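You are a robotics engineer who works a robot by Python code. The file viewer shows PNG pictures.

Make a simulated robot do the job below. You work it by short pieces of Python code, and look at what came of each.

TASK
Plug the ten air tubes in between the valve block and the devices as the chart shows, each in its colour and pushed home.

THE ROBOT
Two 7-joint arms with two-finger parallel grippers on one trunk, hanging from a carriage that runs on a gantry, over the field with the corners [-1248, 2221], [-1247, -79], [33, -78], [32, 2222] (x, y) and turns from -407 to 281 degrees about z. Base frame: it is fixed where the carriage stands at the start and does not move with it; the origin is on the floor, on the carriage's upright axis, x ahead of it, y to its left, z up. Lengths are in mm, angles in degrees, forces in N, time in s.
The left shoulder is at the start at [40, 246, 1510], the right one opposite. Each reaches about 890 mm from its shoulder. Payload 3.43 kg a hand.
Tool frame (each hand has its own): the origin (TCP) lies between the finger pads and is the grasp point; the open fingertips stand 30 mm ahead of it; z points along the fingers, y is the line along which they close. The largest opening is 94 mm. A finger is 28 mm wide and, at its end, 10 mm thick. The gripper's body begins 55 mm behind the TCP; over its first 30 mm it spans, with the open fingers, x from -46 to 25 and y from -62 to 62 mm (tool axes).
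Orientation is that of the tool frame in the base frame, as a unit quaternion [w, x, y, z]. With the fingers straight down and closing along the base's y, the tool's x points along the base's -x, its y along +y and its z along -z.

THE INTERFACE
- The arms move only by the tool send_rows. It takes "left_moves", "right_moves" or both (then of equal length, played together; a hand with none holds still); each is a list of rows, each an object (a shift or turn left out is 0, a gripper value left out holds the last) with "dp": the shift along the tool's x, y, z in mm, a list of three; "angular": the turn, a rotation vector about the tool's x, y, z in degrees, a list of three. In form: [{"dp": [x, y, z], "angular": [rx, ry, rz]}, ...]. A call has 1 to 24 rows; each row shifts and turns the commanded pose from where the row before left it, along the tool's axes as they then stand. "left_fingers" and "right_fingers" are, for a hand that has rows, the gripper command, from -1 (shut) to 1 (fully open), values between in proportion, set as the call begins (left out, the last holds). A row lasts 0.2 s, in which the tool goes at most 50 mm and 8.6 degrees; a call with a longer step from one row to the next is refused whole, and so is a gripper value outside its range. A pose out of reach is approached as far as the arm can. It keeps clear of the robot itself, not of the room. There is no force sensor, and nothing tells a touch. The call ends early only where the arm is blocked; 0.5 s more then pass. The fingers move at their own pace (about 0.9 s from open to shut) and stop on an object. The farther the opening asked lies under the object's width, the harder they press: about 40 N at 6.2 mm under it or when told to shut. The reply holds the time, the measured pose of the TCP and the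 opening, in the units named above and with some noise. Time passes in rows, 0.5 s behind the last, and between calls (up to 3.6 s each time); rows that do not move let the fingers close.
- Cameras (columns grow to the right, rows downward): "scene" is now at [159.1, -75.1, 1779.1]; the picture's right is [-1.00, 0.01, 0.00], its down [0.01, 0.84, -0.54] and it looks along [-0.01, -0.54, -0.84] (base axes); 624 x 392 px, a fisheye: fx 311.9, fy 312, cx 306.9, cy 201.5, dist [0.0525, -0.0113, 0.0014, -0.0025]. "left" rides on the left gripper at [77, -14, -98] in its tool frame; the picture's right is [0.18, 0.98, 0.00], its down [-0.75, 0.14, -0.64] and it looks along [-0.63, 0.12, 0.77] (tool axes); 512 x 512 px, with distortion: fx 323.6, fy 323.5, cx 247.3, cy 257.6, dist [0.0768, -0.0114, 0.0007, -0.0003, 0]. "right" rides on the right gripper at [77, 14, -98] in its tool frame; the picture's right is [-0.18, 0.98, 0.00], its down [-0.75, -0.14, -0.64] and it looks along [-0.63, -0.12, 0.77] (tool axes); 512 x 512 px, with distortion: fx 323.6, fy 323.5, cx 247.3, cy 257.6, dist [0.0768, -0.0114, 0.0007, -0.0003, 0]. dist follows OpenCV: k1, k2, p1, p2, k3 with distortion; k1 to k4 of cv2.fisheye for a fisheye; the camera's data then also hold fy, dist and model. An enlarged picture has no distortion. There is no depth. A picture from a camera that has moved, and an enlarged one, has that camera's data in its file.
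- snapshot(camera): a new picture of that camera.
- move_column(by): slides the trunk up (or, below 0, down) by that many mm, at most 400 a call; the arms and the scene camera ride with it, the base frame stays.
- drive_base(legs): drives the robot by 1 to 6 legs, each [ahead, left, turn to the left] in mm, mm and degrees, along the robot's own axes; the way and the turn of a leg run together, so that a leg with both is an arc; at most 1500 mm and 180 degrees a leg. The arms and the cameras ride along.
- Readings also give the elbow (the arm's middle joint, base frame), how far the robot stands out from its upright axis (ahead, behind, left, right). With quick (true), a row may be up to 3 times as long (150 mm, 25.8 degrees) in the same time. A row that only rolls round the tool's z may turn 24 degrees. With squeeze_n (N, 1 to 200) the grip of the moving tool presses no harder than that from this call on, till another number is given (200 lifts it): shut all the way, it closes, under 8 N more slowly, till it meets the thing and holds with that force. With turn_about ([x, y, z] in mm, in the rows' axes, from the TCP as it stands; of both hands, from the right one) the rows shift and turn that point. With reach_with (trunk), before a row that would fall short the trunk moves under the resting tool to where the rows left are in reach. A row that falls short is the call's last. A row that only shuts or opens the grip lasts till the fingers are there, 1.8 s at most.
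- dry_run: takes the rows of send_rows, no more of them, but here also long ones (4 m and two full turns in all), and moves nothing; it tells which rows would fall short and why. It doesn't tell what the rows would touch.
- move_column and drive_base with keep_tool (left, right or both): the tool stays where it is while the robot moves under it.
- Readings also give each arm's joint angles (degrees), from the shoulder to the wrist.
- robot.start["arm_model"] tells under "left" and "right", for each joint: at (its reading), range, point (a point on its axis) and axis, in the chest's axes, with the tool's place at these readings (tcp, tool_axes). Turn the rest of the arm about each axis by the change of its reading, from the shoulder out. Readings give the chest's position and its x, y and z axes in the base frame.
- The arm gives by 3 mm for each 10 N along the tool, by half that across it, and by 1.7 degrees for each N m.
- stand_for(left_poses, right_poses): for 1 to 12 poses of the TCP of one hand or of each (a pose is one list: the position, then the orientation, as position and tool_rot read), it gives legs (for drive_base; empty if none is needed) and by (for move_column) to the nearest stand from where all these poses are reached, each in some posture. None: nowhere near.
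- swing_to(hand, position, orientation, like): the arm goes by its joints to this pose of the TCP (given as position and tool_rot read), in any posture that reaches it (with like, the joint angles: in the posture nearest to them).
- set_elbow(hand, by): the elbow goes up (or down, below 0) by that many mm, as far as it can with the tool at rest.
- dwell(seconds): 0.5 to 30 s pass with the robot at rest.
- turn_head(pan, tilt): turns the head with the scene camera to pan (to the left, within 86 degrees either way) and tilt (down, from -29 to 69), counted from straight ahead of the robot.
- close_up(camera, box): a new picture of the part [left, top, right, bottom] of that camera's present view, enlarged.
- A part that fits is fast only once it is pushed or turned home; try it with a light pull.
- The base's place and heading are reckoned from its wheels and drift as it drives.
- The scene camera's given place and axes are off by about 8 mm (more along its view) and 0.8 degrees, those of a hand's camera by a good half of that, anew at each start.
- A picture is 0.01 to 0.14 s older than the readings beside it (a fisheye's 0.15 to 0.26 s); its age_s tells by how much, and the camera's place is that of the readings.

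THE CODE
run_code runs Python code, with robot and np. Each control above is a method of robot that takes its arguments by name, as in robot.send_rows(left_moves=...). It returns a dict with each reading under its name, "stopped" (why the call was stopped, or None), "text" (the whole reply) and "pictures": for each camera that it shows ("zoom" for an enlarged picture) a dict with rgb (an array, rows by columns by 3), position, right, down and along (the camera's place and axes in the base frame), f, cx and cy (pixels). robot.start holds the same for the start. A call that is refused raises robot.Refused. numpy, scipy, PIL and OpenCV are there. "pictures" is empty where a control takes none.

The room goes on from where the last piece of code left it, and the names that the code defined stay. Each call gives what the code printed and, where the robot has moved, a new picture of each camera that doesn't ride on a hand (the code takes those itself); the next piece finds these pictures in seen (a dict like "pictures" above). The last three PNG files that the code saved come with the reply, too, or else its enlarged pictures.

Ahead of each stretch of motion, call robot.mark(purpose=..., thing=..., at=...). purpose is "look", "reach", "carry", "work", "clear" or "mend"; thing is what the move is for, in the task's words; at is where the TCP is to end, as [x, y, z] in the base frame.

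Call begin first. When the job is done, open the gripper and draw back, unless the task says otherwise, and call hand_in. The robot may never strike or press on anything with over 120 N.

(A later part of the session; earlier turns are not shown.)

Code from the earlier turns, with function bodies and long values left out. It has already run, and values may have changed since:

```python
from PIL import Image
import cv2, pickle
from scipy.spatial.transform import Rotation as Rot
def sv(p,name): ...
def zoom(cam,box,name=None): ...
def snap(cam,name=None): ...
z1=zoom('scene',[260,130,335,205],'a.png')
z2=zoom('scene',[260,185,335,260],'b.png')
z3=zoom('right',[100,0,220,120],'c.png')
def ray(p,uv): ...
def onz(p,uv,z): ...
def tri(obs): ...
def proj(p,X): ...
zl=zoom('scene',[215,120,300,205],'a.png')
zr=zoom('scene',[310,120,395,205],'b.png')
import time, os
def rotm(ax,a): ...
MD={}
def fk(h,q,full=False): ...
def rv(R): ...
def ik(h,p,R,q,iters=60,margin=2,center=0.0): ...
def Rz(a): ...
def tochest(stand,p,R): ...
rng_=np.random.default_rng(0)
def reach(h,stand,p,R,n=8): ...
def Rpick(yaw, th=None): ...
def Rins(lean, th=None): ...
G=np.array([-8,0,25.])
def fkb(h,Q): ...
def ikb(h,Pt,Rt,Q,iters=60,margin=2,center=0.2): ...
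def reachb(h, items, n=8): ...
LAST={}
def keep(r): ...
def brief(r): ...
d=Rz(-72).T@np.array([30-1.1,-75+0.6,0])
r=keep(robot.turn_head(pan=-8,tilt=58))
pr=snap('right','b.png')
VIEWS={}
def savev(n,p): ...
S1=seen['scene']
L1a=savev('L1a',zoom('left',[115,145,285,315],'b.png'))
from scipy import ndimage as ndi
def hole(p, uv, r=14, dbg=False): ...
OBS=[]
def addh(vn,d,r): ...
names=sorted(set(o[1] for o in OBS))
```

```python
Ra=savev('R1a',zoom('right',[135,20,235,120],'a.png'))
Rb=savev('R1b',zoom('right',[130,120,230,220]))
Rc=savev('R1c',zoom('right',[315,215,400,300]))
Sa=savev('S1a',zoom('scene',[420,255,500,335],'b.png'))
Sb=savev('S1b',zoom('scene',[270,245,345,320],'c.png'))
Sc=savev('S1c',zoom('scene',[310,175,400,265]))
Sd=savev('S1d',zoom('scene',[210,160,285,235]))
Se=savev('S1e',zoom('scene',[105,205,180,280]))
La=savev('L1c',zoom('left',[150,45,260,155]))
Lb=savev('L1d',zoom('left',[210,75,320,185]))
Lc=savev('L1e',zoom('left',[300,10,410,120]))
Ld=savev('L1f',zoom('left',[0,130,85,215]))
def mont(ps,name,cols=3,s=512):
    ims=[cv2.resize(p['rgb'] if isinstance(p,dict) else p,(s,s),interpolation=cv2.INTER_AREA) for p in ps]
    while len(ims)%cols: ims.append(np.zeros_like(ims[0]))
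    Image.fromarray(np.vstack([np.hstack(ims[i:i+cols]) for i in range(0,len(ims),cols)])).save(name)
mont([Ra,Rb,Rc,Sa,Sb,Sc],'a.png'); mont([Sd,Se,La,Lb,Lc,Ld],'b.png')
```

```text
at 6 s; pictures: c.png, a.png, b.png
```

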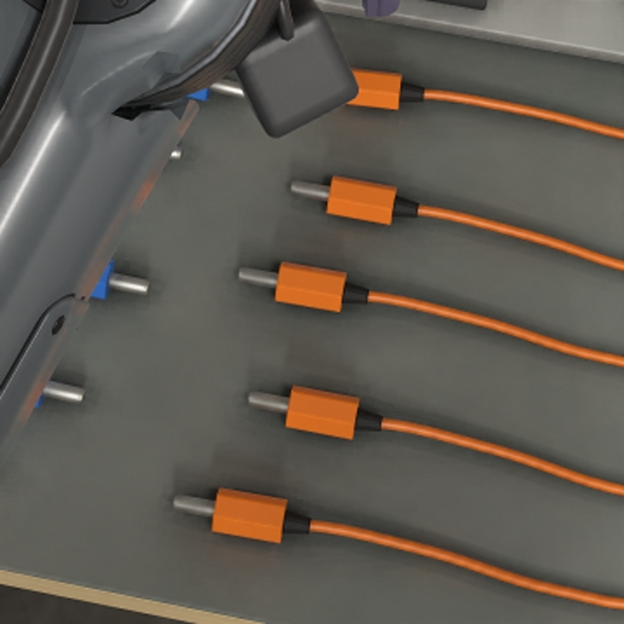

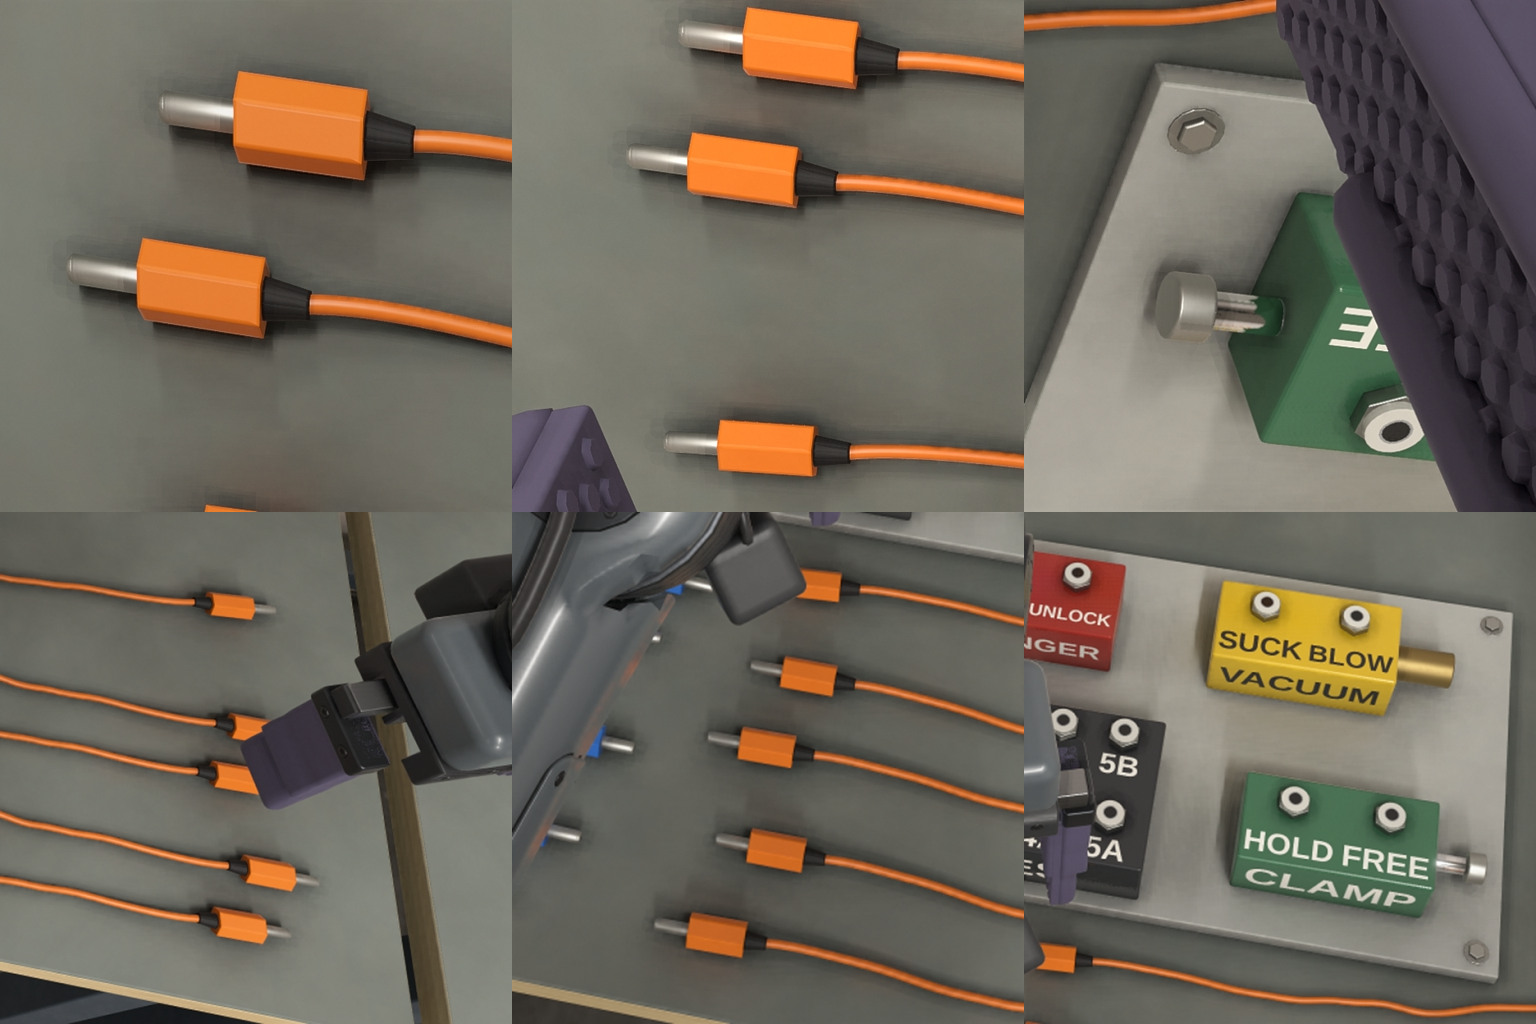

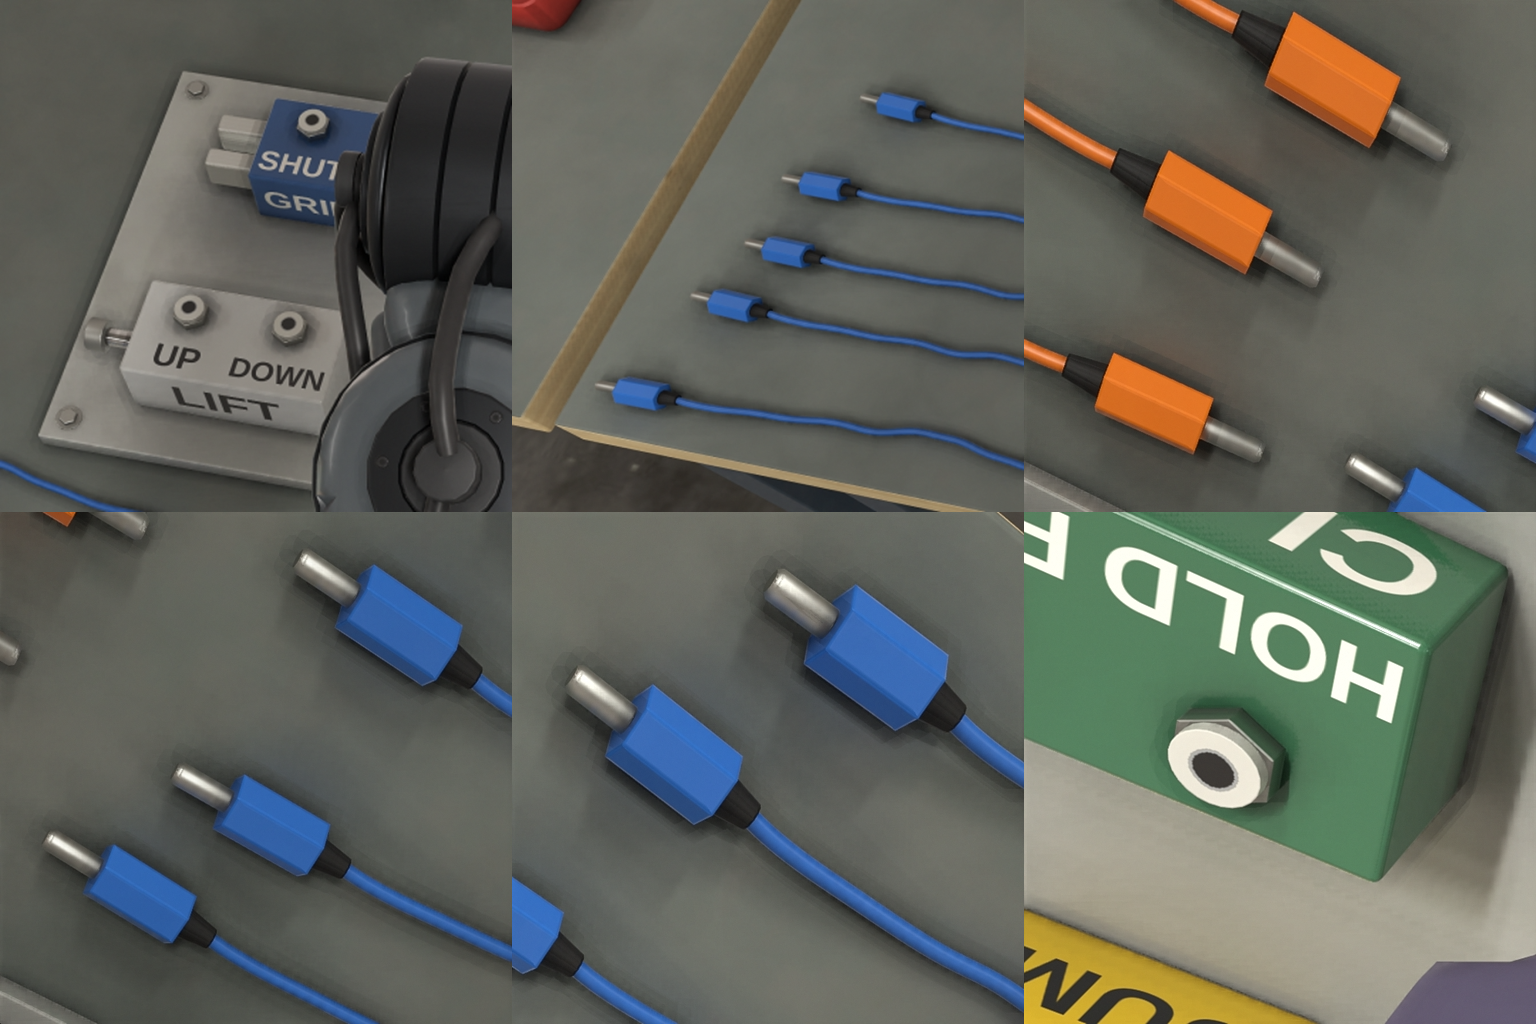

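```python
def bodies(p,col,minarea=150):
    im=p['rgb'].astype(np.float32); R,Gc,B=im[...,0],im[...,1],im[...,2]
    sc=(R-B) if col=='o' else (B-R)
    s=cv2.resize(sc,None,fx=2,fy=2,interpolation=cv2.INTER_CUBIC)
    m=(s>(70 if col=='o' else 32)).astype(np.uint8)
    n,lab,st,ce=cv2.connectedComponentsWithStats(m,connectivity=4); out=[]
    for i in range(1,n):
        x,y,w,h,a=st[i]
        if a<4*minarea or x<2 or y<2 or x+w>s.shape[1]-2 or y+h>s.shape[0]-2: continue
        cs,_=cv2.findContours((lab==i).astype(np.uint8),cv2.RETR_EXTERNAL,cv2.CHAIN_APPROX_NONE); c=max(cs,key=len)
        hull=cv2.convexHull(c); sol=a/max(1,cv2.contourArea(hull)); (_, _),(a1,a2),_=cv2.minAreaRect(c)
        if sol<0.75 or max(a1,a2)>3.2*min(a1,a2): continue
        pts=c[:,0].astype(float)
        dd=np.array([cv2.pointPolygonTest(hull,(float(u),float(v)),True) for u,v in pts])
        pts=pts[dd<2.5]; pts=pts[np.linspace(0,len(pts)-1,min(len(pts),60)).astype(int)]
        cen=ce[i]; v=pts-cen; pts=pts+0.4*v/np.linalg.norm(v,axis=1)[:,None]
        out.append(dict(c=(cen+0.5)/2-0.5,pts=(pts+0.5)/2-0.5,area=a/4,sol=sol))
    return out
DIM=dict(L=25.,R=8.)
def hexv(c,ax,up,L,R):
    s=np.cross(up,ax); an=np.radians(np.arange(6)*60.)
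    ring=R*(np.cos(an)[:,None]*s+np.sin(an)[:,None]*up)
    return np.vstack([c+ax*L/2+ring,c-ax*L/2+ring])
def hulld(uv,pts):
    idx=cv2.convexHull(uv.astype(np.float32),returnPoints=False).ravel(); Hh=uv[idx]; E=np.roll(Hh,-1,0)-Hh
    N=np.stack([E[:,1],-E[:,0]],1); N/=np.linalg.norm(N,axis=1)[:,None]+1e-9
    N*=np.sign(((Hh-uv.mean(0))*N).sum(1))[:,None]
    return (pts@N.T-(Hh*N).sum(1)).max(1)
CAL={c:np.zeros(6) for c in('S','L','R')}
def corr(p,cam,cal=None,so=None):
    cal=CAL[cam] if cal is None else cal
    M=np.stack([p['right'],p['down'],p['along']],1); U,_,Vt=np.linalg.svd(M); M=U@Vt
    pos=np.array(p['position'])+M@cal[:3]; M=M@cv2.Rodrigues(np.radians(cal[3:]))[0]
    if so is not None:
        C=Rz(so[2]); c0=np.array([30,-75,0.]); pos=C@(pos-c0)+c0+[so[0],so[1],0]; M=C@M
    q=dict(p); q.update(position=pos,right=M[:,0],down=M[:,1],along=M[:,2]); return q
PL={'bi1':(213,-645,180),'bi2':(234,-613,180),'bi3':(235,-558,180),'bi4':(250,-513,180),'bi5':(275,-479,180),
    'oi1':(137,-655,0),'oi2':(132,-607,0),'oi3':(145,-569,0),'oi4':(132,-523,0),'oi5':(152,-482,0)}
for i,uv in enumerate([(232,605-512),(250,728-512),(235,778-512),(271,873-512),(241,925-512)]): PL[f'oo{i+1}']=(*onz(Sa,np.array(uv)*624/512,895)[:2],180)
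for i,uv in enumerate([(899-512,107),(823-512,187),(787-512,251),(733-512,306),(640-512,393)]): PL[f'bo{i+1}']=(*onz(Se,np.array(uv)*624/512,895)[:2],0)
PL={k:np.array(v,float) for k,v in PL.items()}
POB=[]
def addp(vn,tol=18,skip=()):
    p=corr(VIEWS[vn],vn[0])
    for col in 'ob':
        for b in bodies(p,col):
            X=onz(p,b['c'],895); n=min((k for k in PL if k[0]==col),key=lambda k:np.linalg.norm(PL[k][:2]-X[:2])); d=np.linalg.norm(PL[n][:2]-X[:2])
            if d<tol and n not in skip: POB.append((vn,n,b['pts'])); print(vn,n,round(d,1),round(b['area']),round(b['sol'],2))
addp('S0_z2'); addp('R0_z3'); addp('R1a'); addp('R1b'); addp('S1a',skip=('oo2','oo3')); addp('S1b',skip=('oi1','bi1','bi2','bi3','bi4')); addp('S1e'); addp('L1c'); addp('L1d'); addp('L1e')
k=624/512
addh('S1c',{'UNLOCK':(53*k,61*k),'SUCK':(242*k,91*k),'BLOW':(333*k,105*k),'4B':(40*k,209*k),'5B':(100*k,219*k),'5A':(85*k,301*k),'HOLD':(271*k,287*k),'FREE':(367*k,303*k)},15)
addh('S1d',{'SHUT':(311*k,121*k),'UP':(188*k,307*k),'DOWN':(288*k,323*k)},16)
addh('L1f',{'HOLD':(189,258)},42); addh('R1c',{'FREE':(373,431)},32)
```

```text
S0_z2 oi1 0.8 1774 1.0
S0_z2 oi2 0.4 1852 1.01
S0_z2 oi3 0.4 1918 1.01
S0_z2 oi4 0.1 2038 1.01
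S0_z2 oi5 0.5 2176 1.01
S0_z2 bi1 0.6 1851 1.0
S0_z2 bi2 0.0 1912 1.01
S0_z2 bi3 0.2 2016 1.0
S0_z2 bi4 0.5 2155 1.0
S0_z2 bi5 0.6 2273 1.0
R0_z3 bi5 7.7 8740 0.99
R1a oo5 3.3 11954 0.99
R1a oo4 4.1 10196 0.98
R1b oo3 2.7 7735 0.98
R1b oo2 5.3 6685 0.98
R1b oo1 10.4 4967 0.98
S1a oo1 0.7 1482 0.95
S1a oo4 0.6 1985 0.95
S1a oo5 0.4 2108 0.95
S1b oi2 5.8 2509 1.0
S1b oi3 6.1 2662 0.99
S1b oi4 5.9 2894 1.0
S1b oi5 5.4 3108 1.0
S1e bo1 0.6 1468 0.92
S1e bo2 1.3 1604 0.92
S1e bo3 0.9 1723 0.92
S1e bo4 1.2 1822 0.91
S1e bo5 0.8 2014 0.91
L1c oi3 12.4 9842 1.0
L1c oi2 10.2 8474 1.0
L1c oi1 6.2 6619 0.99
L1d bi3 12.9 8514 0.97
L1d bi2 9.8 6641 0.98
L1d bi1 7.7 5947 0.98
L1e bi5 17.2 11988 0.96
L1e bi4 15.8 10646 0.97
S1c UNLOCK [65.06 73.47] [6.01 7.47]
S1c SUCK [295.98 109.15] [6.25 7.45]
S1c BLOW [405.24 126.15] [6.16 7.6 ]
S1c 4B [ 47.51 252.9 ] [6.64 7.85]
S1c 5B [122.52 265.19] [6.79 7.88]
S1c 5A [104.79 365.46] [7.16 8.04]
S1c HOLD [330.51 348.67] [6.96 8.14]
S1c FREE [448.05 368.31] [7.04 8.09]
S1d SHUT [380.03 145.61] [6.45 7.91]
S1d UP [229.8 373.9] [7.35 8.78]
S1d DOWN [351.04 394.12] [7.3  8.72]
L1f HOLD [188.75 257.69] [15.36 23.54]
R1c FREE [371.57 431.41] [ 9.6  14.86]
at 6 s; pictures: none, as the robot has not moved
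```

```python
BLK={n:'V' for n in ['1A','2A','3A','4A','5A','1B','2B','3B','4B','5B']}
BLK.update(LOCK='C',UNLOCK='C',SHUT='G',OPEN='G',SUCK='U',BLOW='U',UP='L',DOWN='L',HOLD='K',FREE='K')
SK={n:None for n in BLK}
for n in BLK:
    v,m,uv=[o for o in OBS if o[1]==n][0]; SK[n]=onz(VIEWS[v],uv,930)
ZT=888.; SO={}; VSTAND={}; VOFF={}
def standof(v): return VSTAND.get(v, 0 if v[1]=='0' else 1)
def posekey(v):
    p=VIEWS[v]; return p.get('key',v[:2])
def BA(verbose=True,ref=1,extra=None):
    global ZT
    sn=list(BLK); pn=sorted(set(o[1] for o in POB)); bl=sorted(set(BLK.values()))
    vs=sorted(set([o[0] for o in OBS]+[o[0] for o in POB])); st=sorted(set(standof(v) for v in vs)-{ref}); ks=sorted(set(posekey(v) for v in vs))
    blocks={}; x0=[]
    def add(k,v): blocks[k]=slice(len(x0),len(x0)+len(v)); x0.extend(v)
    for c in 'SLR': add(('cal',c),CAL[c])
    for s in st: add(('st',s),SO.get(s,np.zeros(3)))
    for k in ks: add(('k',k),VOFF.get(k,np.zeros(6)))
    for n in sn: add(('s',n),SK[n][:2])
    for b in bl: add(('z',b),[np.mean([SK[n][2] for n in sn if BLK[n]==b])])
    for n in pn: add(('p',n),PL[n])
    add('g',[ZT,DIM['L'],DIM['R']])
    x0=np.array(x0,float)
    byv={v:([o for o in OBS if o[0]==v],[o for o in POB if o[0]==v]) for v in vs}
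    def vres(x,v):
        g=lambda k:x[blocks[k]]
        s=standof(v); p=corr(VIEWS[v],v[0],g(('cal',v[0]))+g(('k',posekey(v))),g(('st',s)) if s!=ref else None); zt,L,R=g('g'); out=[]
        for _,n,uv in byv[v][0]: out.append((proj(p,np.r_[g(('s',n)),g(('z',BLK[n]))])[0]-uv)/0.5)
        for _,n,pts in byv[v][1]:
            a=g(('p',n)); ax=np.array([np.cos(np.radians(a[2])),np.sin(np.radians(a[2])),0])
            out.append(hulld(proj(p,hexv(np.r_[a[:2],zt+R*.866],ax,np.array([0,0,1.]),L,R)),pts)/2.5)
        return np.concatenate(out)
    def deps(v):
        ks_=[('cal',v[0]),('k',posekey(v))]+([('st',standof(v))] if standof(v)!=ref else [])
        for _,n,_u in byv[v][0]: ks_+=[('s',n),('z',BLK[n])]
        for _,n,_u in byv[v][1]: ks_+=[('p',n),'g']
        return sorted(set(i for k in ks_ for i in range(blocks[k].start,blocks[k].stop)))
    W=np.zeros(len(x0))
    W[blocks[('cal','S')]]=1/np.array([5,5,8,.5,.5,.5])
    for c in 'LR': W[blocks[('cal',c)]]=1/np.array([3,3,4,.3,.3,.3])
    for s in st: W[blocks[('st',s)]]=1/np.array([3,3,.4])
    for k in ks: W[blocks[('k',k)]]=1/(np.array([.5,.5,.5,.1,.1,.1]) if k[0]=='S' else np.array([.3,.3,.3,.06,.06,.06]))
    x=x0.copy(); D={v:deps(v) for v in vs}
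    for it in range(14):
        Hh=np.diag(W**2+1e-8); gr=W**2*x; rms={}
        for v in vs:
            r0=vres(x,v); w=1/np.sqrt(1+(r0/(2 if it>3 else 30))**2); J=np.zeros((len(r0),len(D[v])))
            for j,i in enumerate(D[v]):
                xx=x.copy(); xx[i]+=1e-3; J[:,j]=(vres(xx,v)-r0)/1e-3
            J*=w[:,None]; Hh[np.ix_(D[v],D[v])]+=J.T@J; gr[D[v]]+=J.T@(r0*w); rms[v]=round(float(np.sqrt(np.mean(r0**2))),2)
        if extra: extra(x,blocks,Hh,gr)
        dx=-np.linalg.solve(Hh,gr); x+=dx
        if np.abs(dx).max()<0.01 and it>4: break
    sd=np.sqrt(np.diag(np.linalg.inv(Hh))); g=lambda k:x[blocks[k]].copy()
    for c in 'SLR': CAL[c]=g(('cal',c))
    for s in st: SO[s]=g(('st',s))
    for k in ks: VOFF[k]=g(('k',k))
    for n in sn: SK[n]=np.r_[g(('s',n)),g(('z',BLK[n]))]
    for n in pn: PL[n]=g(('p',n))
    ZT,DIM['L'],DIM['R']=g('g')
    if verbose:
        print('it',it,{k:v for k,v in rms.items() if v>0.7})
        for c in 'SLR': print(c,CAL[c],sd[blocks[('cal',c)]])
        print('stands',SO); print('table,L,R',g('g'),sd[blocks['g']])
        print('z',{b:(round(g(('z',b))[0],2),round(sd[blocks[('z',b)]][0],2)) for b in bl})
    return x,sd,blocks
t0=time.time(); x,sd,blocks=BA(); print(time.time()-t0)
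for n in SK: print(n,SK[n],sd[blocks[('s',n)]])
for n in PL: print(n,PL[n])
```

```text
it 10 {}
S [-3.89 -1.54  7.1  -0.27  0.1  -0.02] [2.23 2.7  3.28 0.16 0.16 0.17]
L [ 2.47 -4.24 -2.63 -0.29  0.04 -0.02] [1.56 1.94 2.58 0.15 0.16 0.15]
R [-4.43  0.49 -4.3   0.06 -0.23 -0.34] [2.21 2.16 2.43 0.21 0.19 0.16]
stands {0: array([ 0.56, -0.08,  0.01])}
table,L,R [857.79  26.1    8.04] [3.93 0.17 0.06]
z {'C': (np.float64(913.9), np.float64(3.88)), 'G': (np.float64(914.09), np.float64(3.79)), 'K': (np.float64(915.5), np.float64(3.73)), 'L': (np.float64(914.96), np.float64(3.72)), 'U': (np.float64(913.3), np.float64(4.02)), 'V': (np.float64(914.93), np.float64(3.7))}
4.52323055267334
1A [ 264.42 -741.03  914.93] [2.32 3.3 ]
2A [ 228.33 -740.96  914.93] [2.17 3.28]
3A [ 192.23 -740.86  914.93] [2.04 3.27]
4A [ 156.14 -740.79  914.93] [1.93 3.26]
5A [ 120.11 -740.69  914.93] [1.85 3.24]
1B [ 264.15 -794.98  914.93] [2.44 3.64]
2B [ 228.07 -794.9   914.93] [2.29 3.63]
3B [ 192.   -794.83  914.93] [2.17 3.61]
4B [ 155.95 -794.69  914.93] [2.06 3.59]
5B [ 119.91 -794.63  914.93] [1.98 3.58]
LOCK [ 218.72 -899.62  913.9 ] [2.52 4.43]
UNLOCK [ 164.59 -899.49  913.9 ] [2.36 4.4 ]
SHUT [ 389.03 -899.74  914.09] [3.25 4.36]
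OPEN [ 334.95 -899.66  914.09] [2.97 4.32]
SUCK [  48.22 -899.88  913.3 ] [2.18 4.54]
BLOW [  -6.   -899.77  913.3 ] [2.19 4.53]
UP [ 419.38 -769.34  914.96] [3.15 3.54]
DOWN [ 365.38 -769.21  914.96] [2.85 3.5 ]
HOLD [  18.79 -768.15  915.5 ] [1.83 3.46]
FREE [ -35.46 -768.06  915.5 ] [1.86 3.46]
bi1 [ 218.02 -660.41  176.14]
bi2 [ 239.07 -627.52  179.74]
bi3 [ 240.29 -571.47  178.44]
bi4 [ 255.64 -525.75  177.64]
bi5 [ 281.85 -490.3   180.78]
oi1 [ 139.92 -669.46    3.89]
oi2 [ 134.49 -621.74   -0.24]
oi3 [ 148.23 -583.07    0.72]
oi4 [ 134.78 -535.67    0.15]
oi5 [ 154.95 -493.1     1.17]
oo1 [-344.97 -701.23  183.54]
oo2 [-351.51 -620.4   179.97]
oo3 [-337.76 -587.99  180.76]
oo4 [-351.29 -534.22  179.8 ]
oo5 [-331.15 -501.09  180.96]
bo1 [ 700.21 -693.39   -4.15]
bo2 [ 722.46 -631.05   -0.48]
bo3 [ 723.56 -584.88   -1.71]
bo4 [ 738.63 -546.33   -2.73]
bo5 [ 765.19 -485.28    0.2 ]
at 6 s; pictures: none, as the robot has not moved
```

```python
from scipy.interpolate import PchipInterpolator, CubicSpline
from scipy.spatial.transform import Slerp, RotationSpline
def q2R(q): return Rot.from_quat([q[1],q[2],q[3],q[0]]).as_matrix()
def R2q(R): x,y,z,w=Rot.from_matrix(R).as_quat(); return [float(w),float(x),float(y),float(z)]
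def pose(h,st=None):
    st=LAST if st is None else st
    return np.array(st[h+'_position'],float),q2R(st[h+'_tool_rot'])
def Ry(a): return rotm([0,1,0],np.radians(a))
def Rx(a): return rotm([1,0,0],np.radians(a))
def RY(yaw,el,roll=0):
    # tool z points el degrees below the horizontal along yaw (el>90: past the vertical); camera on the upper/forward side
    return Rz(yaw)@Rx(roll)@Rpick(0,el)
def dense(way,about=np.zeros(3),n=400):
    P=np.array([p+R@about for p,R in way]); Rs=Rot.from_matrix(np.array([R for p,R in way]))
    d=np.maximum(np.linalg.norm(np.diff(P,axis=0),axis=1)/45,np.degrees((Rs[:-1].inv()*Rs[1:]).magnitude())/8)+1e-6
    s=np.r_[0,np.cumsum(d)]; u=np.linspace(0,s[-1],n)
    Pd=PchipInterpolator(s,P)(u); Rd=Slerp(s,Rs)(np.clip(u,0,s[-1])).as_matrix()
    return Pd-Rd@about,Rd
def cost(Pd,Rd,v,w):
    a=np.degrees(Rot.from_matrix(Rd[:-1].transpose(0,2,1)@Rd[1:]).magnitude())
    return np.r_[0,np.cumsum(np.maximum(np.linalg.norm(np.diff(Pd,axis=0),axis=1)/v,a/w)+1e-9)]
def nrows(c): return max(1,int(np.ceil(c[-1]+(1.3 if c[-1]>2 else 0))))
def sample(Pd,Rd,c,n):
    wts=np.ones(n)
    if n>=4: wts[0]=0.6; wts[-1]=0.35; wts[-2]=0.75
    t=np.r_[0,np.cumsum(wts)]/wts.sum()*c[-1]; t=np.clip(t,0,c[-1])
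    P=np.stack([np.interp(t,c,Pd[:,i]) for i in range(3)],1); R=Slerp(c,Rot.from_matrix(Rd))(t).as_matrix()
    return P,R
def torows(P,R):
    return [dict(dp=[round(float(a),3) for a in R[k].T@(P[k+1]-P[k])],angular=[round(float(a),4) for a in np.degrees(Rot.from_matrix(R[k].T@R[k+1]).as_rotvec())]) for k in range(len(P)-1)]
def plan(ways,v=45,w=8.2,about=np.zeros(3),start=None,n=None):
    D={h:dense([(start or {}).get(h) or pose(h)]+list(wy),about) for h,wy in ways.items()}
    C={h:cost(*D[h],v,w) for h in D}; n=n or max(nrows(c) for c in C.values())
    PRs={h:sample(*D[h],C[h],n) for h in D}
    return {h+'_moves':torows(*PRs[h]) for h in D},PRs
def dry(ways,**k):
    rows,_=plan(ways,**k); n=len(next(iter(rows.values())))
    if n>24: rows,_=plan(ways,n=24,**k)
    r=robot.dry_run(**rows); print(n,'rows:',r['text']); return r
CORN=np.array([-14,0,30.])
def pickpose(pl,th,up=1.2,back=2.0,roll=0):
    R=RY(pl[2],th,roll); t=Rz(pl[2])[:,0]
    return np.array([pl[0],pl[1],ZT+up])-back*t-R@CORN,R
# gripper rail extent from the right camera
pc=corr(pr,'R'); p0,R0=pose('right')
for uv in [(40,343),(467,298),(146,200),(166,250),(358,165)]:
    o,d=ray(pc,uv); o=R0.T@(o-p0); d=R0.T@d
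    print(uv,'z=-55:',o+d*(-55-o[2])/d[2],'z=30:',o+d*(30-o[2])/d[2])
pp,Rp=pickpose(PL['oi1'],34)
print(pp)
for st in [(30,-75,-71.7,1290)]:
    for o in reach('right',st,pp,Rp,12): print('pick',round(o[0]),o[1].round())
    Ri=RY(110,124)
    for o in reach('right',st,SK['4B']+[0,0,15]-Ri@G,Ri,12): print('ins',round(o[0]),o[1].round())
r=dry({'right':[(pp+[-20,10,290],Rp)],'left':[(np.array([340,-670,1260.]),RY(205,25))]})
print(r.keys())
```

```text
(40, 343) z=-55: [ 23.81 -48.31 -55.  ] z=30: [ -76.65 -156.96   30.  ]
(467, 298) z=-55: [ 22.53  45.17 -55.  ] z=30: [-80.28 107.34  30.  ]
(146, 200) z=-55: [ 55.53 -10.2  -55.  ] z=30: [ 13.04 -49.21  30.  ]
(166, 250) z=-55: [ 45.09 -10.59 -55.  ] z=30: [-16.5  -50.31  30.  ]
(358, 165) z=-55: [ 55.44  23.26 -55.  ] z=30: [12.78 45.41 30.  ]
[ 120.92 -670.75  887.37]
pick 47 [  68.   38.  -99.   74.  -20.   26. -125.]
pick 39 [  61.   38.  -85.   73.  -30.   23. -133.]
pick 38 [  73.   37. -109.   75.  -11.   27. -118.]
pick 37 [  74.   37. -110.   75.  -10.   27. -117.]
pick 29 [  52.   35.  -68.   70.  -43.   18. -143.]
pick 11 [  85.   31. -136.   74.   14.   26.  -99.]
pick 2 [ 83. -13. 133.  56.  82. -27. -41.]
ins 31 [ 43.   8. -29.  69. -36. -69.  61.]
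ins 31 [ 43.   8. -29.  69. -35. -69.  60.]
ins 30 [ 58.  16. -54.  64. -54. -52.  97.]
ins 23 [ 36.   0. -21.  72.  -7. -74.  26.]
ins 20 [ 35.  -3. -19.  72.   7. -74.  10.]
ins 18 [ 35.  -5. -18.  72.  14. -73.   3.]
ins 13 [ 35. -10. -15.  70.  27. -72. -12.]
ins 13 [ 35. -10. -14.  70.  29. -71. -14.]
ins 12 [ 35. -11. -13.  70.  31. -70. -18.]
16 rows: left hand would fall short: row 4, 5, 6, 7, 8, 9, 10, 11, 12, 13, 14, 15, 16 (row 4: the arm would meet the robot's body; short by 13.0 mm and 7.0 degrees; another posture of the arm reaches the last pose; with reach_with the robot looks for a place from which the rows are in reach)
right hand would fall short: row 7, 8, 9, 10, 11, 12, 13, 14, 15, 16 (row 7: joint 1, 7 at its end (1 is at the shoulder); short by 30.0 mm and 8.0 degrees; another posture of the arm reaches the last pose; with reach_with the robot looks for a place from which the rows are in reach)
dict_keys(['stopped', 'text', 'left hand would fall short', 'right hand would fall short', 'pictures'])
at 6 s; pictures: scene
```

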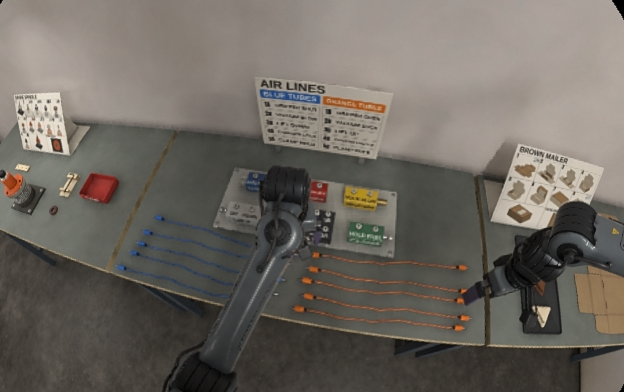

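```python
def stand_now(dz=0):
    c=LAST['chest position']; A=np.array(LAST['chest axes']); return (c[0],c[1],float(np.degrees(np.arctan2(A[1,0],A[0,0]))) if False else LAST['robot x, y, heading'][2],c[2]+dz)
def world(st,P): return (Rz(st[2])@np.atleast_2d(P).T).T+[st[0],st[1],st[3]]
def showswing(h,q1,st=None,n=8):
    st=st or stand_now(); q0=np.array(LAST[h+'_joint angles'])
    for s in np.linspace(0,1,n+1):
        p,R,P,A=fk(h,q0+(q1-q0)*s,True); print('  ',round(s,2),'tcp',world(st,p)[0].round(),'z',(Rz(st[2])@R[:,2]).round(2),'elbow',world(st,P[3])[0].round(),'wrist',world(st,P[5])[0].round())
def follow(h,q,P,R,st,center=0.05,pr=True):
    out=[]
    for k in range(len(P)):
        pc,Rc=tochest(st,P[k],R[k]); q,e=ik(h,pc,Rc,q,iters=12,center=center); out.append(q)
        if pr: print('  ',k,q.round(),round(e,1),'elbow',world(st,fk(h,q,True)[2][3])[0].round())
    return np.array(out)
st=stand_now()
Lp=(np.array([350,-660,1255.]),RY(207,25))
for o in reach('left',st,*Lp,12): print('L',round(o[0]),o[1].round())
qL,e=ik('left',*tochest(st,*Lp),[68,38,-99,74,-20,26,-125],center=0.1); print(qL.round(),e); showswing('left',qL)
Rpre=(pp+[-20,10,220+80],Rp)
qR,e=ik('right',*tochest(st,*Rpre),[68,38,-99,74,-20,26,-125],center=0.1); print(qR.round(),e); showswing('right',qR)
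st2=stand_now(-220)
Ri=RY(110,124); pi_=SK['4B']+[0,0,45]-Ri@G
rows,PRs=plan({'right':[(pp+[0,0,60],Rp),(pi_+[0,0,30],Ri),(pi_,Ri)]},start={'right':(pp,Rp)})
follow('right',np.array([68,38,-99,74,-20,26,-125.]),*PRs['right'],st2);
```

```text
L 49 [  81.   37.  -98.   66.  -23.   45. -120.]
L 49 [  79.   37.  -94.   65.  -27.   45. -123.]
L 48 [  81.   37.  -99.   66.  -22.   45. -119.]
L 45 [  77.   37.  -90.   64.  -32.   44. -127.]
L 35 [  86.   37. -112.   67.   -7.   47. -108.]
L 34 [  72.   35.  -76.   61.  -46.   40. -138.]
L 9 [  95.   30. -138.   65.   27.   45.  -83.]
[  80.   37.  -97.   66.  -24.   45. -121.] 3.613159658603584e-07
   0.0 tcp [ 179. -584. 1158.] z [-0. -0. -1.] elbow [ 254. -248. 1246.] wrist [ 179. -584. 1348.]
   0.12 tcp [ 212. -665. 1184.] z [ 0.2  -0.38 -0.9 ] elbow [ 294. -265. 1261.] wrist [ 175. -592. 1356.]
   0.25 tcp [ 226. -731. 1224.] z [ 0.24 -0.69 -0.68] elbow [ 334. -279. 1281.] wrist [ 182. -599. 1354.]
   0.38 tcp [ 225. -774. 1260.] z [ 0.12 -0.88 -0.45] elbow [ 372. -289. 1305.] wrist [ 202. -606. 1346.]
   0.5 tcp [ 219. -792. 1278.] z [-0.1  -0.95 -0.3 ] elbow [ 410. -293. 1333.] wrist [ 237. -612. 1336.]
   0.62 tcp [ 223. -787. 1278.] z [-0.34 -0.9  -0.26] elbow [ 446. -291. 1364.] wrist [ 287. -615. 1328.]
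   0.75 tcp [ 247. -761. 1266.] z [-0.55 -0.78 -0.31] elbow [ 479. -283. 1396.] wrist [ 351. -613. 1324.]
   0.88 tcp [ 291. -717. 1254.] z [-0.7  -0.6  -0.38] elbow [ 509. -269. 1428.] wrist [ 424. -603. 1326.]
   1.0 tcp [ 350. -660. 1255.] z [-0.81 -0.41 -0.42] elbow [ 536. -248. 1458.] wrist [ 503. -582. 1335.]
[  73.   47.  -93.   87.  -27.   22. -122.] 1.292096679409765e-07
   0.0 tcp [-267. -520. 1173.] z [-0. -0. -1.] elbow [-470. -374. 1579.] wrist [-267. -520. 1363.]
   0.12 tcp [-274. -535. 1163.] z [ 0.15 -0.03 -0.99] elbow [-493. -343. 1551.] wrist [-303. -530. 1350.]
   0.25 tcp [-259. -551. 1146.] z [ 0.32 -0.06 -0.95] elbow [-504. -326. 1511.] wrist [-320. -540. 1326.]
   0.38 tcp [-221. -570. 1130.] z [ 0.48 -0.09 -0.87] elbow [-501. -325. 1467.] wrist [-313. -553. 1295.]
   0.5 tcp [-164. -591. 1120.] z [ 0.62 -0.1  -0.78] elbow [-484. -342. 1427.] wrist [-282. -572. 1268.]
   0.62 tcp [ -95. -611. 1122.] z [ 0.73 -0.08 -0.68] elbow [-456. -373. 1399.] wrist [-233. -596. 1251.]
   0.75 tcp [ -22. -629. 1135.] z [ 0.8  -0.04 -0.6 ] elbow [-418. -413. 1390.] wrist [-174. -622. 1250.]
   0.88 tcp [  46. -645. 1158.] z [ 0.83  0.01 -0.56] elbow [-375. -455. 1401.] wrist [-112. -647. 1264.]
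   1.0 tcp [ 101. -661. 1187.] z [ 0.83  0.06 -0.56] elbow [-330. -491. 1433.] wrist [ -56. -671. 1294.]
   0 [  68.   38.  -98.   74.  -20.   26. -125.] 0.0 elbow [-283. -498. 1178.]
   1 [  70.   40.  -98.   77.  -22.   24. -123.] 0.0 elbow [-293. -499. 1191.]
   2 [  74.   42.  -97.   81.  -25.   23. -122.] 0.0 elbow [-302. -502. 1210.]
   3 [  78.   41.  -99.   81.  -28.   23. -127.] 0.0 elbow [-294. -508. 1226.]
   4 [  81.   39. -102.   81.  -31.   23. -132.] 0.0 elbow [-284. -514. 1242.]
   5 [  85.   37. -105.   80.  -34.   23. -137.] 0.0 elbow [-272. -519. 1258.]
   6 [  89.   35. -108.   78.  -36.   23. -142.] 0.0 elbow [-258. -523. 1274.]
   7 [  92.   32. -111.   77.  -38.   23. -147.] 0.0 elbow [-242. -527. 1289.]
   8 [  95.   29. -114.   75.  -39.   22. -152.] 0.0 elbow [-226. -528. 1304.]
   9 [  98.   26. -118.   74.  -39.   22. -156.] 0.0 elbow [-209. -529. 1319.]
   10 [ 100.   23. -122.   72.  -39.   22. -161.] 0.0 elbow [-192. -528. 1332.]
   11 [ 102.   20. -125.   71.  -38.   21. -165.] 0.0 elbow [-175. -526. 1344.]
   12 [ 104.   17. -129.   70.  -37.   20. -168.] 0.0 elbow [-159. -523. 1354.]
   13 [ 107.   13. -136.   70.  -34.   20. -170.] 0.0 elbow [-140. -517. 1369.]
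   14 [ 110.    8. -144.   71.  -28.   19. -170.] 0.0 elbow [-119. -509. 1384.]
   15 [ 112.    6. -145.   72.  -29.   14. -170.] 14.9 elbow [-107. -504. 1391.]
   16 [ 112.    4. -145.   75.  -32.    8. -170.] 32.3 elbow [ -96. -499. 1396.]
   17 [ 113.    2. -145.   77.  -35.    1. -170.] 48.4 elbow [ -84. -494. 1399.]
   18 [ 113.   -0. -145.   80.  -39.   -6. -170.] 62.8 elbow [ -72. -489. 1401.]
   19 [ 111.   -1. -145.   80.  -40.  -10. -170.] 69.2 elbow [ -65. -490. 1390.]
   20 [ 109.   -2. -145.   79.  -40.  -11. -170.] 70.5 elbow [ -63. -492. 1379.]
at 6 s; pictures: none, as the robot has not moved
```

```python
def manifold(h,st,p,R,n=300,margin=1):
    m=MD[h]; pc,Rc=tochest(st,p,R)
    Q=m['rng'][:,0]+(m['rng'][:,1]-m['rng'][:,0])*rng_.uniform(0,1,(n,7))
    Q,e,P=ikb(h,np.tile(pc,(n,1)),np.tile(Rc,(n,1,1)),Q,iters=50,margin=margin,center=0)
    ok=e<0.5; return Q[ok],P[ok]
def showman(h,st,p,R,step=20,n=300):
    Q,P=manifold(h,st,p,R,n); m=MD[h]
    if not len(Q): print('   none'); return
    mg=np.minimum(Q-m['rng'][:,0],m['rng'][:,1]-Q).min(1); key=np.round(Q[:,6]/step)*1000+np.round(Q[:,2]/120)
    for k in np.unique(key):
        i=np.where(key==k)[0]; i=i[mg[i].argmax()]; print('   ',Q[i].round(),'m',round(mg[i]),'elbow',world(st,P[i,3])[0].round())
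for st in [(30,-75,-71.7,1290),(30,-75,-71.7,1400)]:
    print(st,'pick oi1'); showman('right',st,pp,Rp)
    print('pick oi5'); showman('right',st,*pickpose(PL['oi5'],34))
st=(30,-75,-71.7,1290)
for lean in (60,85,110,140,180):
    Ri=RY(lean,124); print('ins 4B',lean); showman('right',st,SK['4B']+[0,0,15]-Ri@G,Ri,step=40)
```

```text
(30, -75, -71.7, 1290) pick oi1
    [  36.   17.  -17.   59.  -74.  -12. -171.] m 1 elbow [-210. -424. 1043.]
    [  45.   31.  -51.   67.  -55.   11. -153.] m 19 elbow [-265. -456. 1090.]
    [  63.   38.  -89.   73.  -27.   24. -130.] m 42 elbow [-286. -490. 1160.]
    [  48.   33.  -58.   68.  -50.   14. -149.] m 23 elbow [-273. -463. 1104.]
    [  68.   38.  -98.   74.  -20.   26. -125.] m 47 elbow [-284. -498. 1178.]
    [  79.   35. -121.   75.   -1.   27. -110.] m 26 elbow [-267. -514. 1218.]
    [ 86.  -9. 144.  58.  78. -18. -45.] m 3 elbow [ -50. -496. 1243.]
pick oi5
    [   9.   25.  -25.  105.  -60.  -19. -151.] m 21 elbow [-292. -307.  987.]
    [  33.   45.  -64.  108.  -32.   -7. -135.] m 36 elbow [-351. -403. 1079.]
    [  30.   44.  -60.  107.  -34.   -8. -137.] m 35 elbow [-350. -396. 1070.]
    [  45.   48.  -81.  108.  -22.   -5. -129.] m 36 elbow [-352. -435. 1117.]
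    [  84.   38. -135.  109.   11.   -4. -110.] m 12 elbow [-287. -512. 1238.]
(30, -75, -71.7, 1400) pick oi1
    [  46.   19.  -55.   38.  -52.   20. -171.] m 1 elbow [-197. -452. 1183.]
    [  50.   24.  -75.   46.  -37.   28. -154.] m 18 elbow [-217. -463. 1198.]
    [  46.   20.  -59.   40.  -49.   22. -167.] m 5 elbow [-202. -454. 1185.]
    [  58.   27. -100.   52.  -13.   34. -130.] m 42 elbow [-225. -481. 1227.]
    [  58.   26. -102.   52.  -12.   34. -129.] m 43 elbow [-225. -482. 1229.]
    [  65.   24. -124.   52.   11.   34. -109.] m 23 elbow [-211. -495. 1249.]
    [  69.   19. -143.   48.   31.   31.  -89.] m 4 elbow [-185. -499. 1258.]
    [ 63.   0. 144.  20.  68. -16. -31.] m 3 elbow [-119. -473. 1225.]
    [ 62.  -7. 115.  23.  66. -43. -16.] m 16 elbow [ -86. -465. 1230.]
    [ 58. -14.  93.  31.  61. -63.  -3.] m 9 elbow [ -51. -444. 1223.]
    [ 54. -19.  80.  39.  52. -74.  10.] m 4 elbow [ -29. -420. 1209.]
    [ 37. -15.  60.  41. -48. -77. 108.] m 8 elbow [ -67. -375. 1143.]
    [ 37. -15.  60.  42. -47. -77. 107.] m 8 elbow [ -65. -374. 1143.]
    [ 37. -10.  52.  35. -56. -70. 119.] m 13 elbow [ -92. -386. 1140.]
    [ 37.  -4.  40.  29. -63. -58. 130.] m 19 elbow [-119. -402. 1144.]
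    [ 43.   8.  -9.  20. -68. -14. 156.] m 16 elbow [-155. -444. 1176.]
pick oi5
    [   7.   21.  -28.   86.  -51.  -13. -170.] m 2 elbow [-273. -288. 1085.]
    [  25.   37.  -64.   89.  -27.   -0. -150.] m 22 elbow [-320. -375. 1145.]
    [  22.   35.  -59.   89.  -30.   -1. -153.] m 19 elbow [-317. -364. 1136.]
    [  51.   39. -104.   91.   -2.    4. -130.] m 42 elbow [-304. -454. 1217.]
    [  53.   39. -107.   91.   -1.    4. -129.] m 40 elbow [-301. -458. 1221.]
    [  72.   27. -141.   90.   24.    1. -109.] m 6 elbow [-233. -506. 1281.]
    [  2. -10.  14.  80. -77. -42. 165.] m 7 elbow [-132. -214. 1066.]
    [  1.  -3.   5.  81. -72. -35. 170.] m 2 elbow [-167. -223. 1062.]
ins 4B 60
    [ 79. -21. 103.   4.  57.  45. -38.] m 2 elbow [  -2. -464. 1221.]
    [ 55.  -8. -46.  42.  26. -86.  58.] m 15 elbow [ -37. -438. 1115.]
    [ 57.  -3. -45.  44. -17. -87.  98.] m 20 elbow [ -58. -457. 1126.]
    [ 58.  -3. -44.  44. -20. -86. 101.] m 20 elbow [ -58. -459. 1129.]
    [ 75. -12. -66.  15. -58. -60. 142.] m 11 elbow [   0. -462. 1219.]
ins 4B 85
    [ 45. -22. -11.  50.  63. -56. -21.] m 1 elbow [  10. -381. 1093.]
    [ 43.  -5. -35.  60.  37. -77.  19.] m 18 elbow [ -68. -412. 1063.]
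    [ 45.   3. -39.  64.  -2. -81.  58.] m 26 elbow [-108. -434. 1068.]
    [ 54.   6. -44.  59. -41. -76.  99.] m 29 elbow [-115. -467. 1107.]
    [ 65.   7. -60.  52. -60. -62. 126.] m 24 elbow [-108. -493. 1159.]
    [ 60.   7. -51.  55. -54. -69. 115.] m 30 elbow [-112. -483. 1135.]
    [ 74.   7. -80.  49. -65. -46. 142.] m 19 elbow [ -97. -505. 1203.]
ins 4B 110
    [ 35. -13. -12.  69.  34. -70. -21.] m 10 elbow [ -48. -369. 1039.]
    [ 36.  -1. -20.  72.  -1. -74.  20.] m 22 elbow [-105. -394. 1032.]
    [ 42.   7. -27.  70. -33. -70.  56.] m 30 elbow [-139. -433. 1057.]
    [ 50.  13. -40.  66. -48. -62.  80.] m 36 elbow [-157. -466. 1094.]
    [  87.   16. -108.   66.  -48.  -20.  136.] m 36 elbow [-151. -527. 1263.]
    [ 61.  17. -59.  64. -55. -49. 101.] m 29 elbow [-169. -497. 1144.]
    [  90.   15. -115.   67.  -46.  -17.  140.] m 32 elbow [-143. -527. 1278.]
ins 4B 140
    [ 39. -21.  14.  69.  23. -75. -60.] m 2 elbow [ -12. -365. 1060.]
    [ 36. -14.   9.  70. -10. -76. -25.] m 9 elbow [ -51. -374. 1041.]
    [ 40.  -1.  -1.  64. -47. -67.  19.] m 22 elbow [-109. -419. 1052.]
    [ 43.   5. -10.  62. -54. -60.  33.] m 28 elbow [-133. -439. 1066.]
    [  84.   24. -104.   66.  -40.   -4.  100.] m 43 elbow [-197. -528. 1251.]
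    [ 62.  22. -59.  61. -56. -27.  72.] m 28 elbow [-196. -502. 1154.]
    [  88.   23. -112.   67.  -36.   -2.  105.] m 35 elbow [-192. -530. 1267.]
ins 4B 180
    [  75.  -11.   58.   15.   57.  -61. -141.] m 12 elbow [ -51. -491. 1217.]
    [  77.   -8.   64.    9.   58.  -56. -142.] m 7 elbow [ -67. -500. 1227.]
    [  73.  -12.   55.   18.   56.  -65. -140.] m 11 elbow [ -44. -486. 1210.]
    [ 54. -11.  32.  42. -24. -86. -61.] m 12 elbow [ -53. -447. 1115.]
    [ 58.  -4.  27.  31. -47. -78. -38.] m 19 elbow [ -85. -473. 1133.]
    [  85.   13. -113.   35.  -41.   38.   58.] m 33 elbow [-131. -522. 1247.]
    [  85.   13. -115.   36.  -40.   39.   60.] m 32 elbow [-133. -523. 1249.]
at 6 s; pictures: none, as the robot has not moved
```

```python
def bestpos(h,items,n=24,q7lo=20):
    m=MD[h]; old=m['rng'].copy(); m['rng'][6,0]=q7lo-60
    PR=[tochest(*it) for it in items]
    Pt=np.repeat(np.array([a for a,b in PR]),n,0); Rt=np.repeat(np.array([b for a,b in PR]),n,0)
    Q=np.array([30,0,10,50,-55,-40,140.])+rng_.normal(0,1,(len(Pt),7))*[15,8,30,15,10,20,15]
    Q,e,P=ikb(h,Pt,Rt,Q,center=0.1); m['rng'][:]=old
    mg=np.minimum(Q-m['rng'][:,0],m['rng'][:,1]-Q).min(1); mg[(e>1)|(Q[:,6]<q7lo)]=-1
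    mg=mg.reshape(-1,n); k=mg.argmax(1)
    return mg.max(1),Q.reshape(-1,n,7)[np.arange(len(k)),k]
for th in (34,42):
  for h,hds,names in (('right',(-55,-72,-90),['oi1','oi3','oi5']),('left',(-90,-105,-120),['bi1','bi3','bi5','ood'])):
    for hd in hds:
      s=''
      for zc in (1290,1350,1400,1450,1500):
        its=[((30,-75,hd,zc),*pickpose(PL[n] if n in PL else (-150,-630,160),th)) for n in names]
        mg,Q=bestpos(h,its,n=12); s+=f'  z{zc}:'+'/'.join('-' if a<0 else f'{a:.0f}' for a in mg)
      print(th,h,hd,s)
```

```text
34 right -55   z1290:-/-/-  z1350:-/-/-  z1400:12/2/2  z1450:14/12/10  z1500:21/19/20
34 right -72   z1290:-/-/-  z1350:10/-/-  z1400:20/10/4  z1450:17/18/16  z1500:-/23/21
34 right -90   z1290:8/-/-  z1350:5/10/2  z1400:-/13/11  z1450:-/7/15  z1500:-/-/15
34 left -90   z1290:4/-/-/-  z1350:15/-/-/-  z1400:16/6/2/-  z1450:-/19/9/-  z1500:-/17/16/-
34 left -105   z1290:-/-/-/8  z1350:4/-/-/13  z1400:14/2/2/10  z1450:19/9/9/-  z1500:-/18/13/-
34 left -120   z1290:-/-/-/-  z1350:-/-/-/5  z1400:8/2/4/17  z1450:15/10/11/19  z1500:19/14/16/-
42 right -55   z1290:-/-/-  z1350:2/-/-  z1400:4/2/2  z1450:19/13/10  z1500:28/21/18
42 right -72   z1290:-/-/-  z1350:12/-/-  z1400:20/11/4  z1450:20/18/15  z1500:-/21/19
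42 right -90   z1290:9/-/-  z1350:5/5/2  z1400:-/9/8  z1450:-/10/11  z1500:-/-/13
42 left -90   z1290:-/-/-/-  z1350:17/-/-/-  z1400:18/4/-/-  z1450:-/11/7/-  z1500:-/20/17/-
42 left -105   z1290:-/-/-/6  z1350:-/-/-/15  z1400:5/-/-/11  z1450:21/8/4/-  z1500:17/13/13/-
42 left -120   z1290:-/-/-/-  z1350:-/-/-/2  z1400:3/-/2/14  z1450:10/6/7/23  z1500:20/13/14/17
at 6 s; pictures: none, as the robot has not moved
```

```python
def bestany(h,items,n=40,q7=(-180,180)):
    m=MD[h]; PR=[tochest(*it) for it in items]
    Pt=np.repeat(np.array([a for a,b in PR]),n,0); Rt=np.repeat(np.array([b for a,b in PR]),n,0)
    Q=m['rng'][:,0]+(m['rng'][:,1]-m['rng'][:,0])*rng_.uniform(.05,.95,(len(Pt),7)); Q[:,6]=rng_.uniform(max(q7[0],-170),min(q7[1],170),len(Q))
    Q,e,P=ikb(h,Pt,Rt,Q,center=0.15)
    mg=np.minimum(Q-m['rng'][:,0],m['rng'][:,1]-Q).min(1); mg[(e>1)|(Q[:,6]<q7[0])|(Q[:,6]>q7[1])]=-1
    mg=mg.reshape(-1,n); k=mg.argmax(1)
    return mg.max(1),Q.reshape(-1,n,7)[np.arange(len(k)),k]
fm=lambda mg:'/'.join('-' if a<0 else f'{a:.0f}' for a in mg)
for h,hds,pls,socks in (('right',(-45,-57,-70),[(-345,-701,183),(-270,-700,175),(-200,-650,165),(-130,-620,160)],['1B','5B','OPEN','UP','UNLOCK','SUCK','FREE']),('left',(-105,-120),[PL['bo1'],PL['bo3'],(620,-620,15),(520,-600,20)],['1A','5A','SHUT','DOWN','LOCK','BLOW','HOLD'])):
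  for hd in hds:
    for zc in (1380,1440,1500):
        st=(30,-75,hd,zc)
        mg,Q=bestany(h,[(st,*pickpose(p,36)) for p in pls],q7=(-180,0))
        mg2,Q2=bestany(h,[(st,SK[n]+[0,0,20]-RY(l,126)@G,RY(l,126)) for n in socks for l in (75,105,135)],n=8)
        print(h,hd,zc,'outer',fm(mg),' '.join(n+':'+fm(m) for n,m in zip(socks,mg2.reshape(-1,3))))
        if zc==1440: print(Q.round())
```

```text
right -45 1380 outer 16/5/-/6 1B:35/41/25 5B:33/48/48 OPEN:-/9/25 UP:-/31/43 UNLOCK:33/53/41 SUCK:41/54/57 FREE:37/36/41
right -45 1440 outer 26/13/6/7 1B:42/54/58 5B:42/54/54 OPEN:-/-/- UP:-/-/33 UNLOCK:32/53/49 SUCK:55/57/59 FREE:40/44/49
[[  -8.   37.   -8.   62.   55.  -89. -101.]
 [  -4.   37.   -3.   66.   -1. -102.  -48.]
 [  44.   -0.   85.   49.   78.   16. -160.]
 [  53.   -4.  100.   48.   77.   31. -155.]]
right -45 1500 outer 38/32/17/18 1B:23/45/53 5B:35/63/54 OPEN:-/-/- UP:-/-/- UNLOCK:-/38/32 SUCK:46/53/44 FREE:33/29/59
right -57 1380 outer 14/5/5/6 1B:21/42/46 5B:37/48/39 OPEN:-/-/- UP:-/-/8 UNLOCK:26/44/39 SUCK:52/53/53 FREE:36/14/48
right -57 1440 outer 27/20/7/12 1B:-/29/17 5B:47/57/56 OPEN:-/-/- UP:-/-/- UNLOCK:-/30/24 SUCK:41/50/43 FREE:42/52/57
[[  16.   43.  -23.   53.  -53.  -88.   -6.]
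 [  25.   26.  -37.   38.   61.  -95. -102.]
 [  54.    2.   98.   25.   77.   40. -153.]
 [  59.   -1.  120.   27.   72.   60. -151.]]
right -57 1500 outer 35/28/22/16 1B:-/20/29 5B:33/51/58 OPEN:-/-/- UP:-/-/- UNLOCK:-/-/- SUCK:8/35/20 FREE:51/62/67
right -70 1380 outer 16/8/9/13 1B:-/18/26 5B:33/42/49 OPEN:-/-/- UP:-/-/- UNLOCK:-/-/- SUCK:27/38/25 FREE:40/47/50
right -70 1440 outer 33/24/15/10 1B:-/-/8 5B:22/43/46 OPEN:-/-/- UP:-/-/- UNLOCK:-/-/- SUCK:-/24/- FREE:23/43/59
[[  30.   22.  -40.   35.   49.  -81. -101.]
 [  38.   15.  -46.   26.   32.  -90.  -77.]
 [  39.    8.  -48.   23.   40. -100.  -76.]
 [  44.    5.  -30.   19.  -34. -105.   -3.]]
right -70 1500 outer -/-/-/- 1B:-/-/- 5B:8/36/38 OPEN:-/-/- UP:-/-/- UNLOCK:-/-/- SUCK:-/-/- FREE:53/34/62
left -105 1380 outer 33/47/30/9 1A:43/34/29 5A:45/39/23 SHUT:35/46/27 DOWN:41/52/39 LOCK:45/45/19 BLOW:23/-/- HOLD:43/40/16
left -105 1440 outer -/45/34/26 1A:58/44/35 5A:57/47/16 SHUT:10/30/- DOWN:60/59/47 LOCK:28/28/- BLOW:-/-/- HOLD:46/37/22
[[  56.   46. -145.    4.   82.  113. -170.]
 [   5.   45.  -15.   47.   11.  -63.  -80.]
 [  25.   37.  -28.   36.    4.  -80.  -63.]
 [  27.   25.  -33.   34.   54.  -89. -100.]]
left -105 1500 outer -/-/-/15 1A:68/59/44 5A:62/52/37 SHUT:-/-/- DOWN:56/62/56 LOCK:-/-/- BLOW:-/-/- HOLD:45/32/-
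left -120 1380 outer 45/45/27/9 1A:39/40/25 5A:41/19/17 SHUT:47/55/47 DOWN:50/34/35 LOCK:51/54/40 BLOW:52/42/- HOLD:49/35/18
left -120 1440 outer 21/50/39/18 1A:48/46/36 5A:48/43/26 SHUT:44/52/43 DOWN:56/51/39 LOCK:56/46/24 BLOW:43/31/- HOLD:56/43/30
[[  12.   48.  -13.   23.    0.  -51.  -70.]
 [ -16.   36.   23.   52.   27.  -56. -104.]
 [   3.   37.    3.   43.   41.  -76.  -99.]
 [   0.   38.  -13.   56.   47.  -97.  -90.]]
left -120 1500 outer -/28/18/34 1A:58/57/46 5A:58/52/33 SHUT:21/36/17 DOWN:63/45/52 LOCK:42/43/8 BLOW:22/-/- HOLD:66/51/36
at 6 s; pictures: none, as the robot has not moved
```

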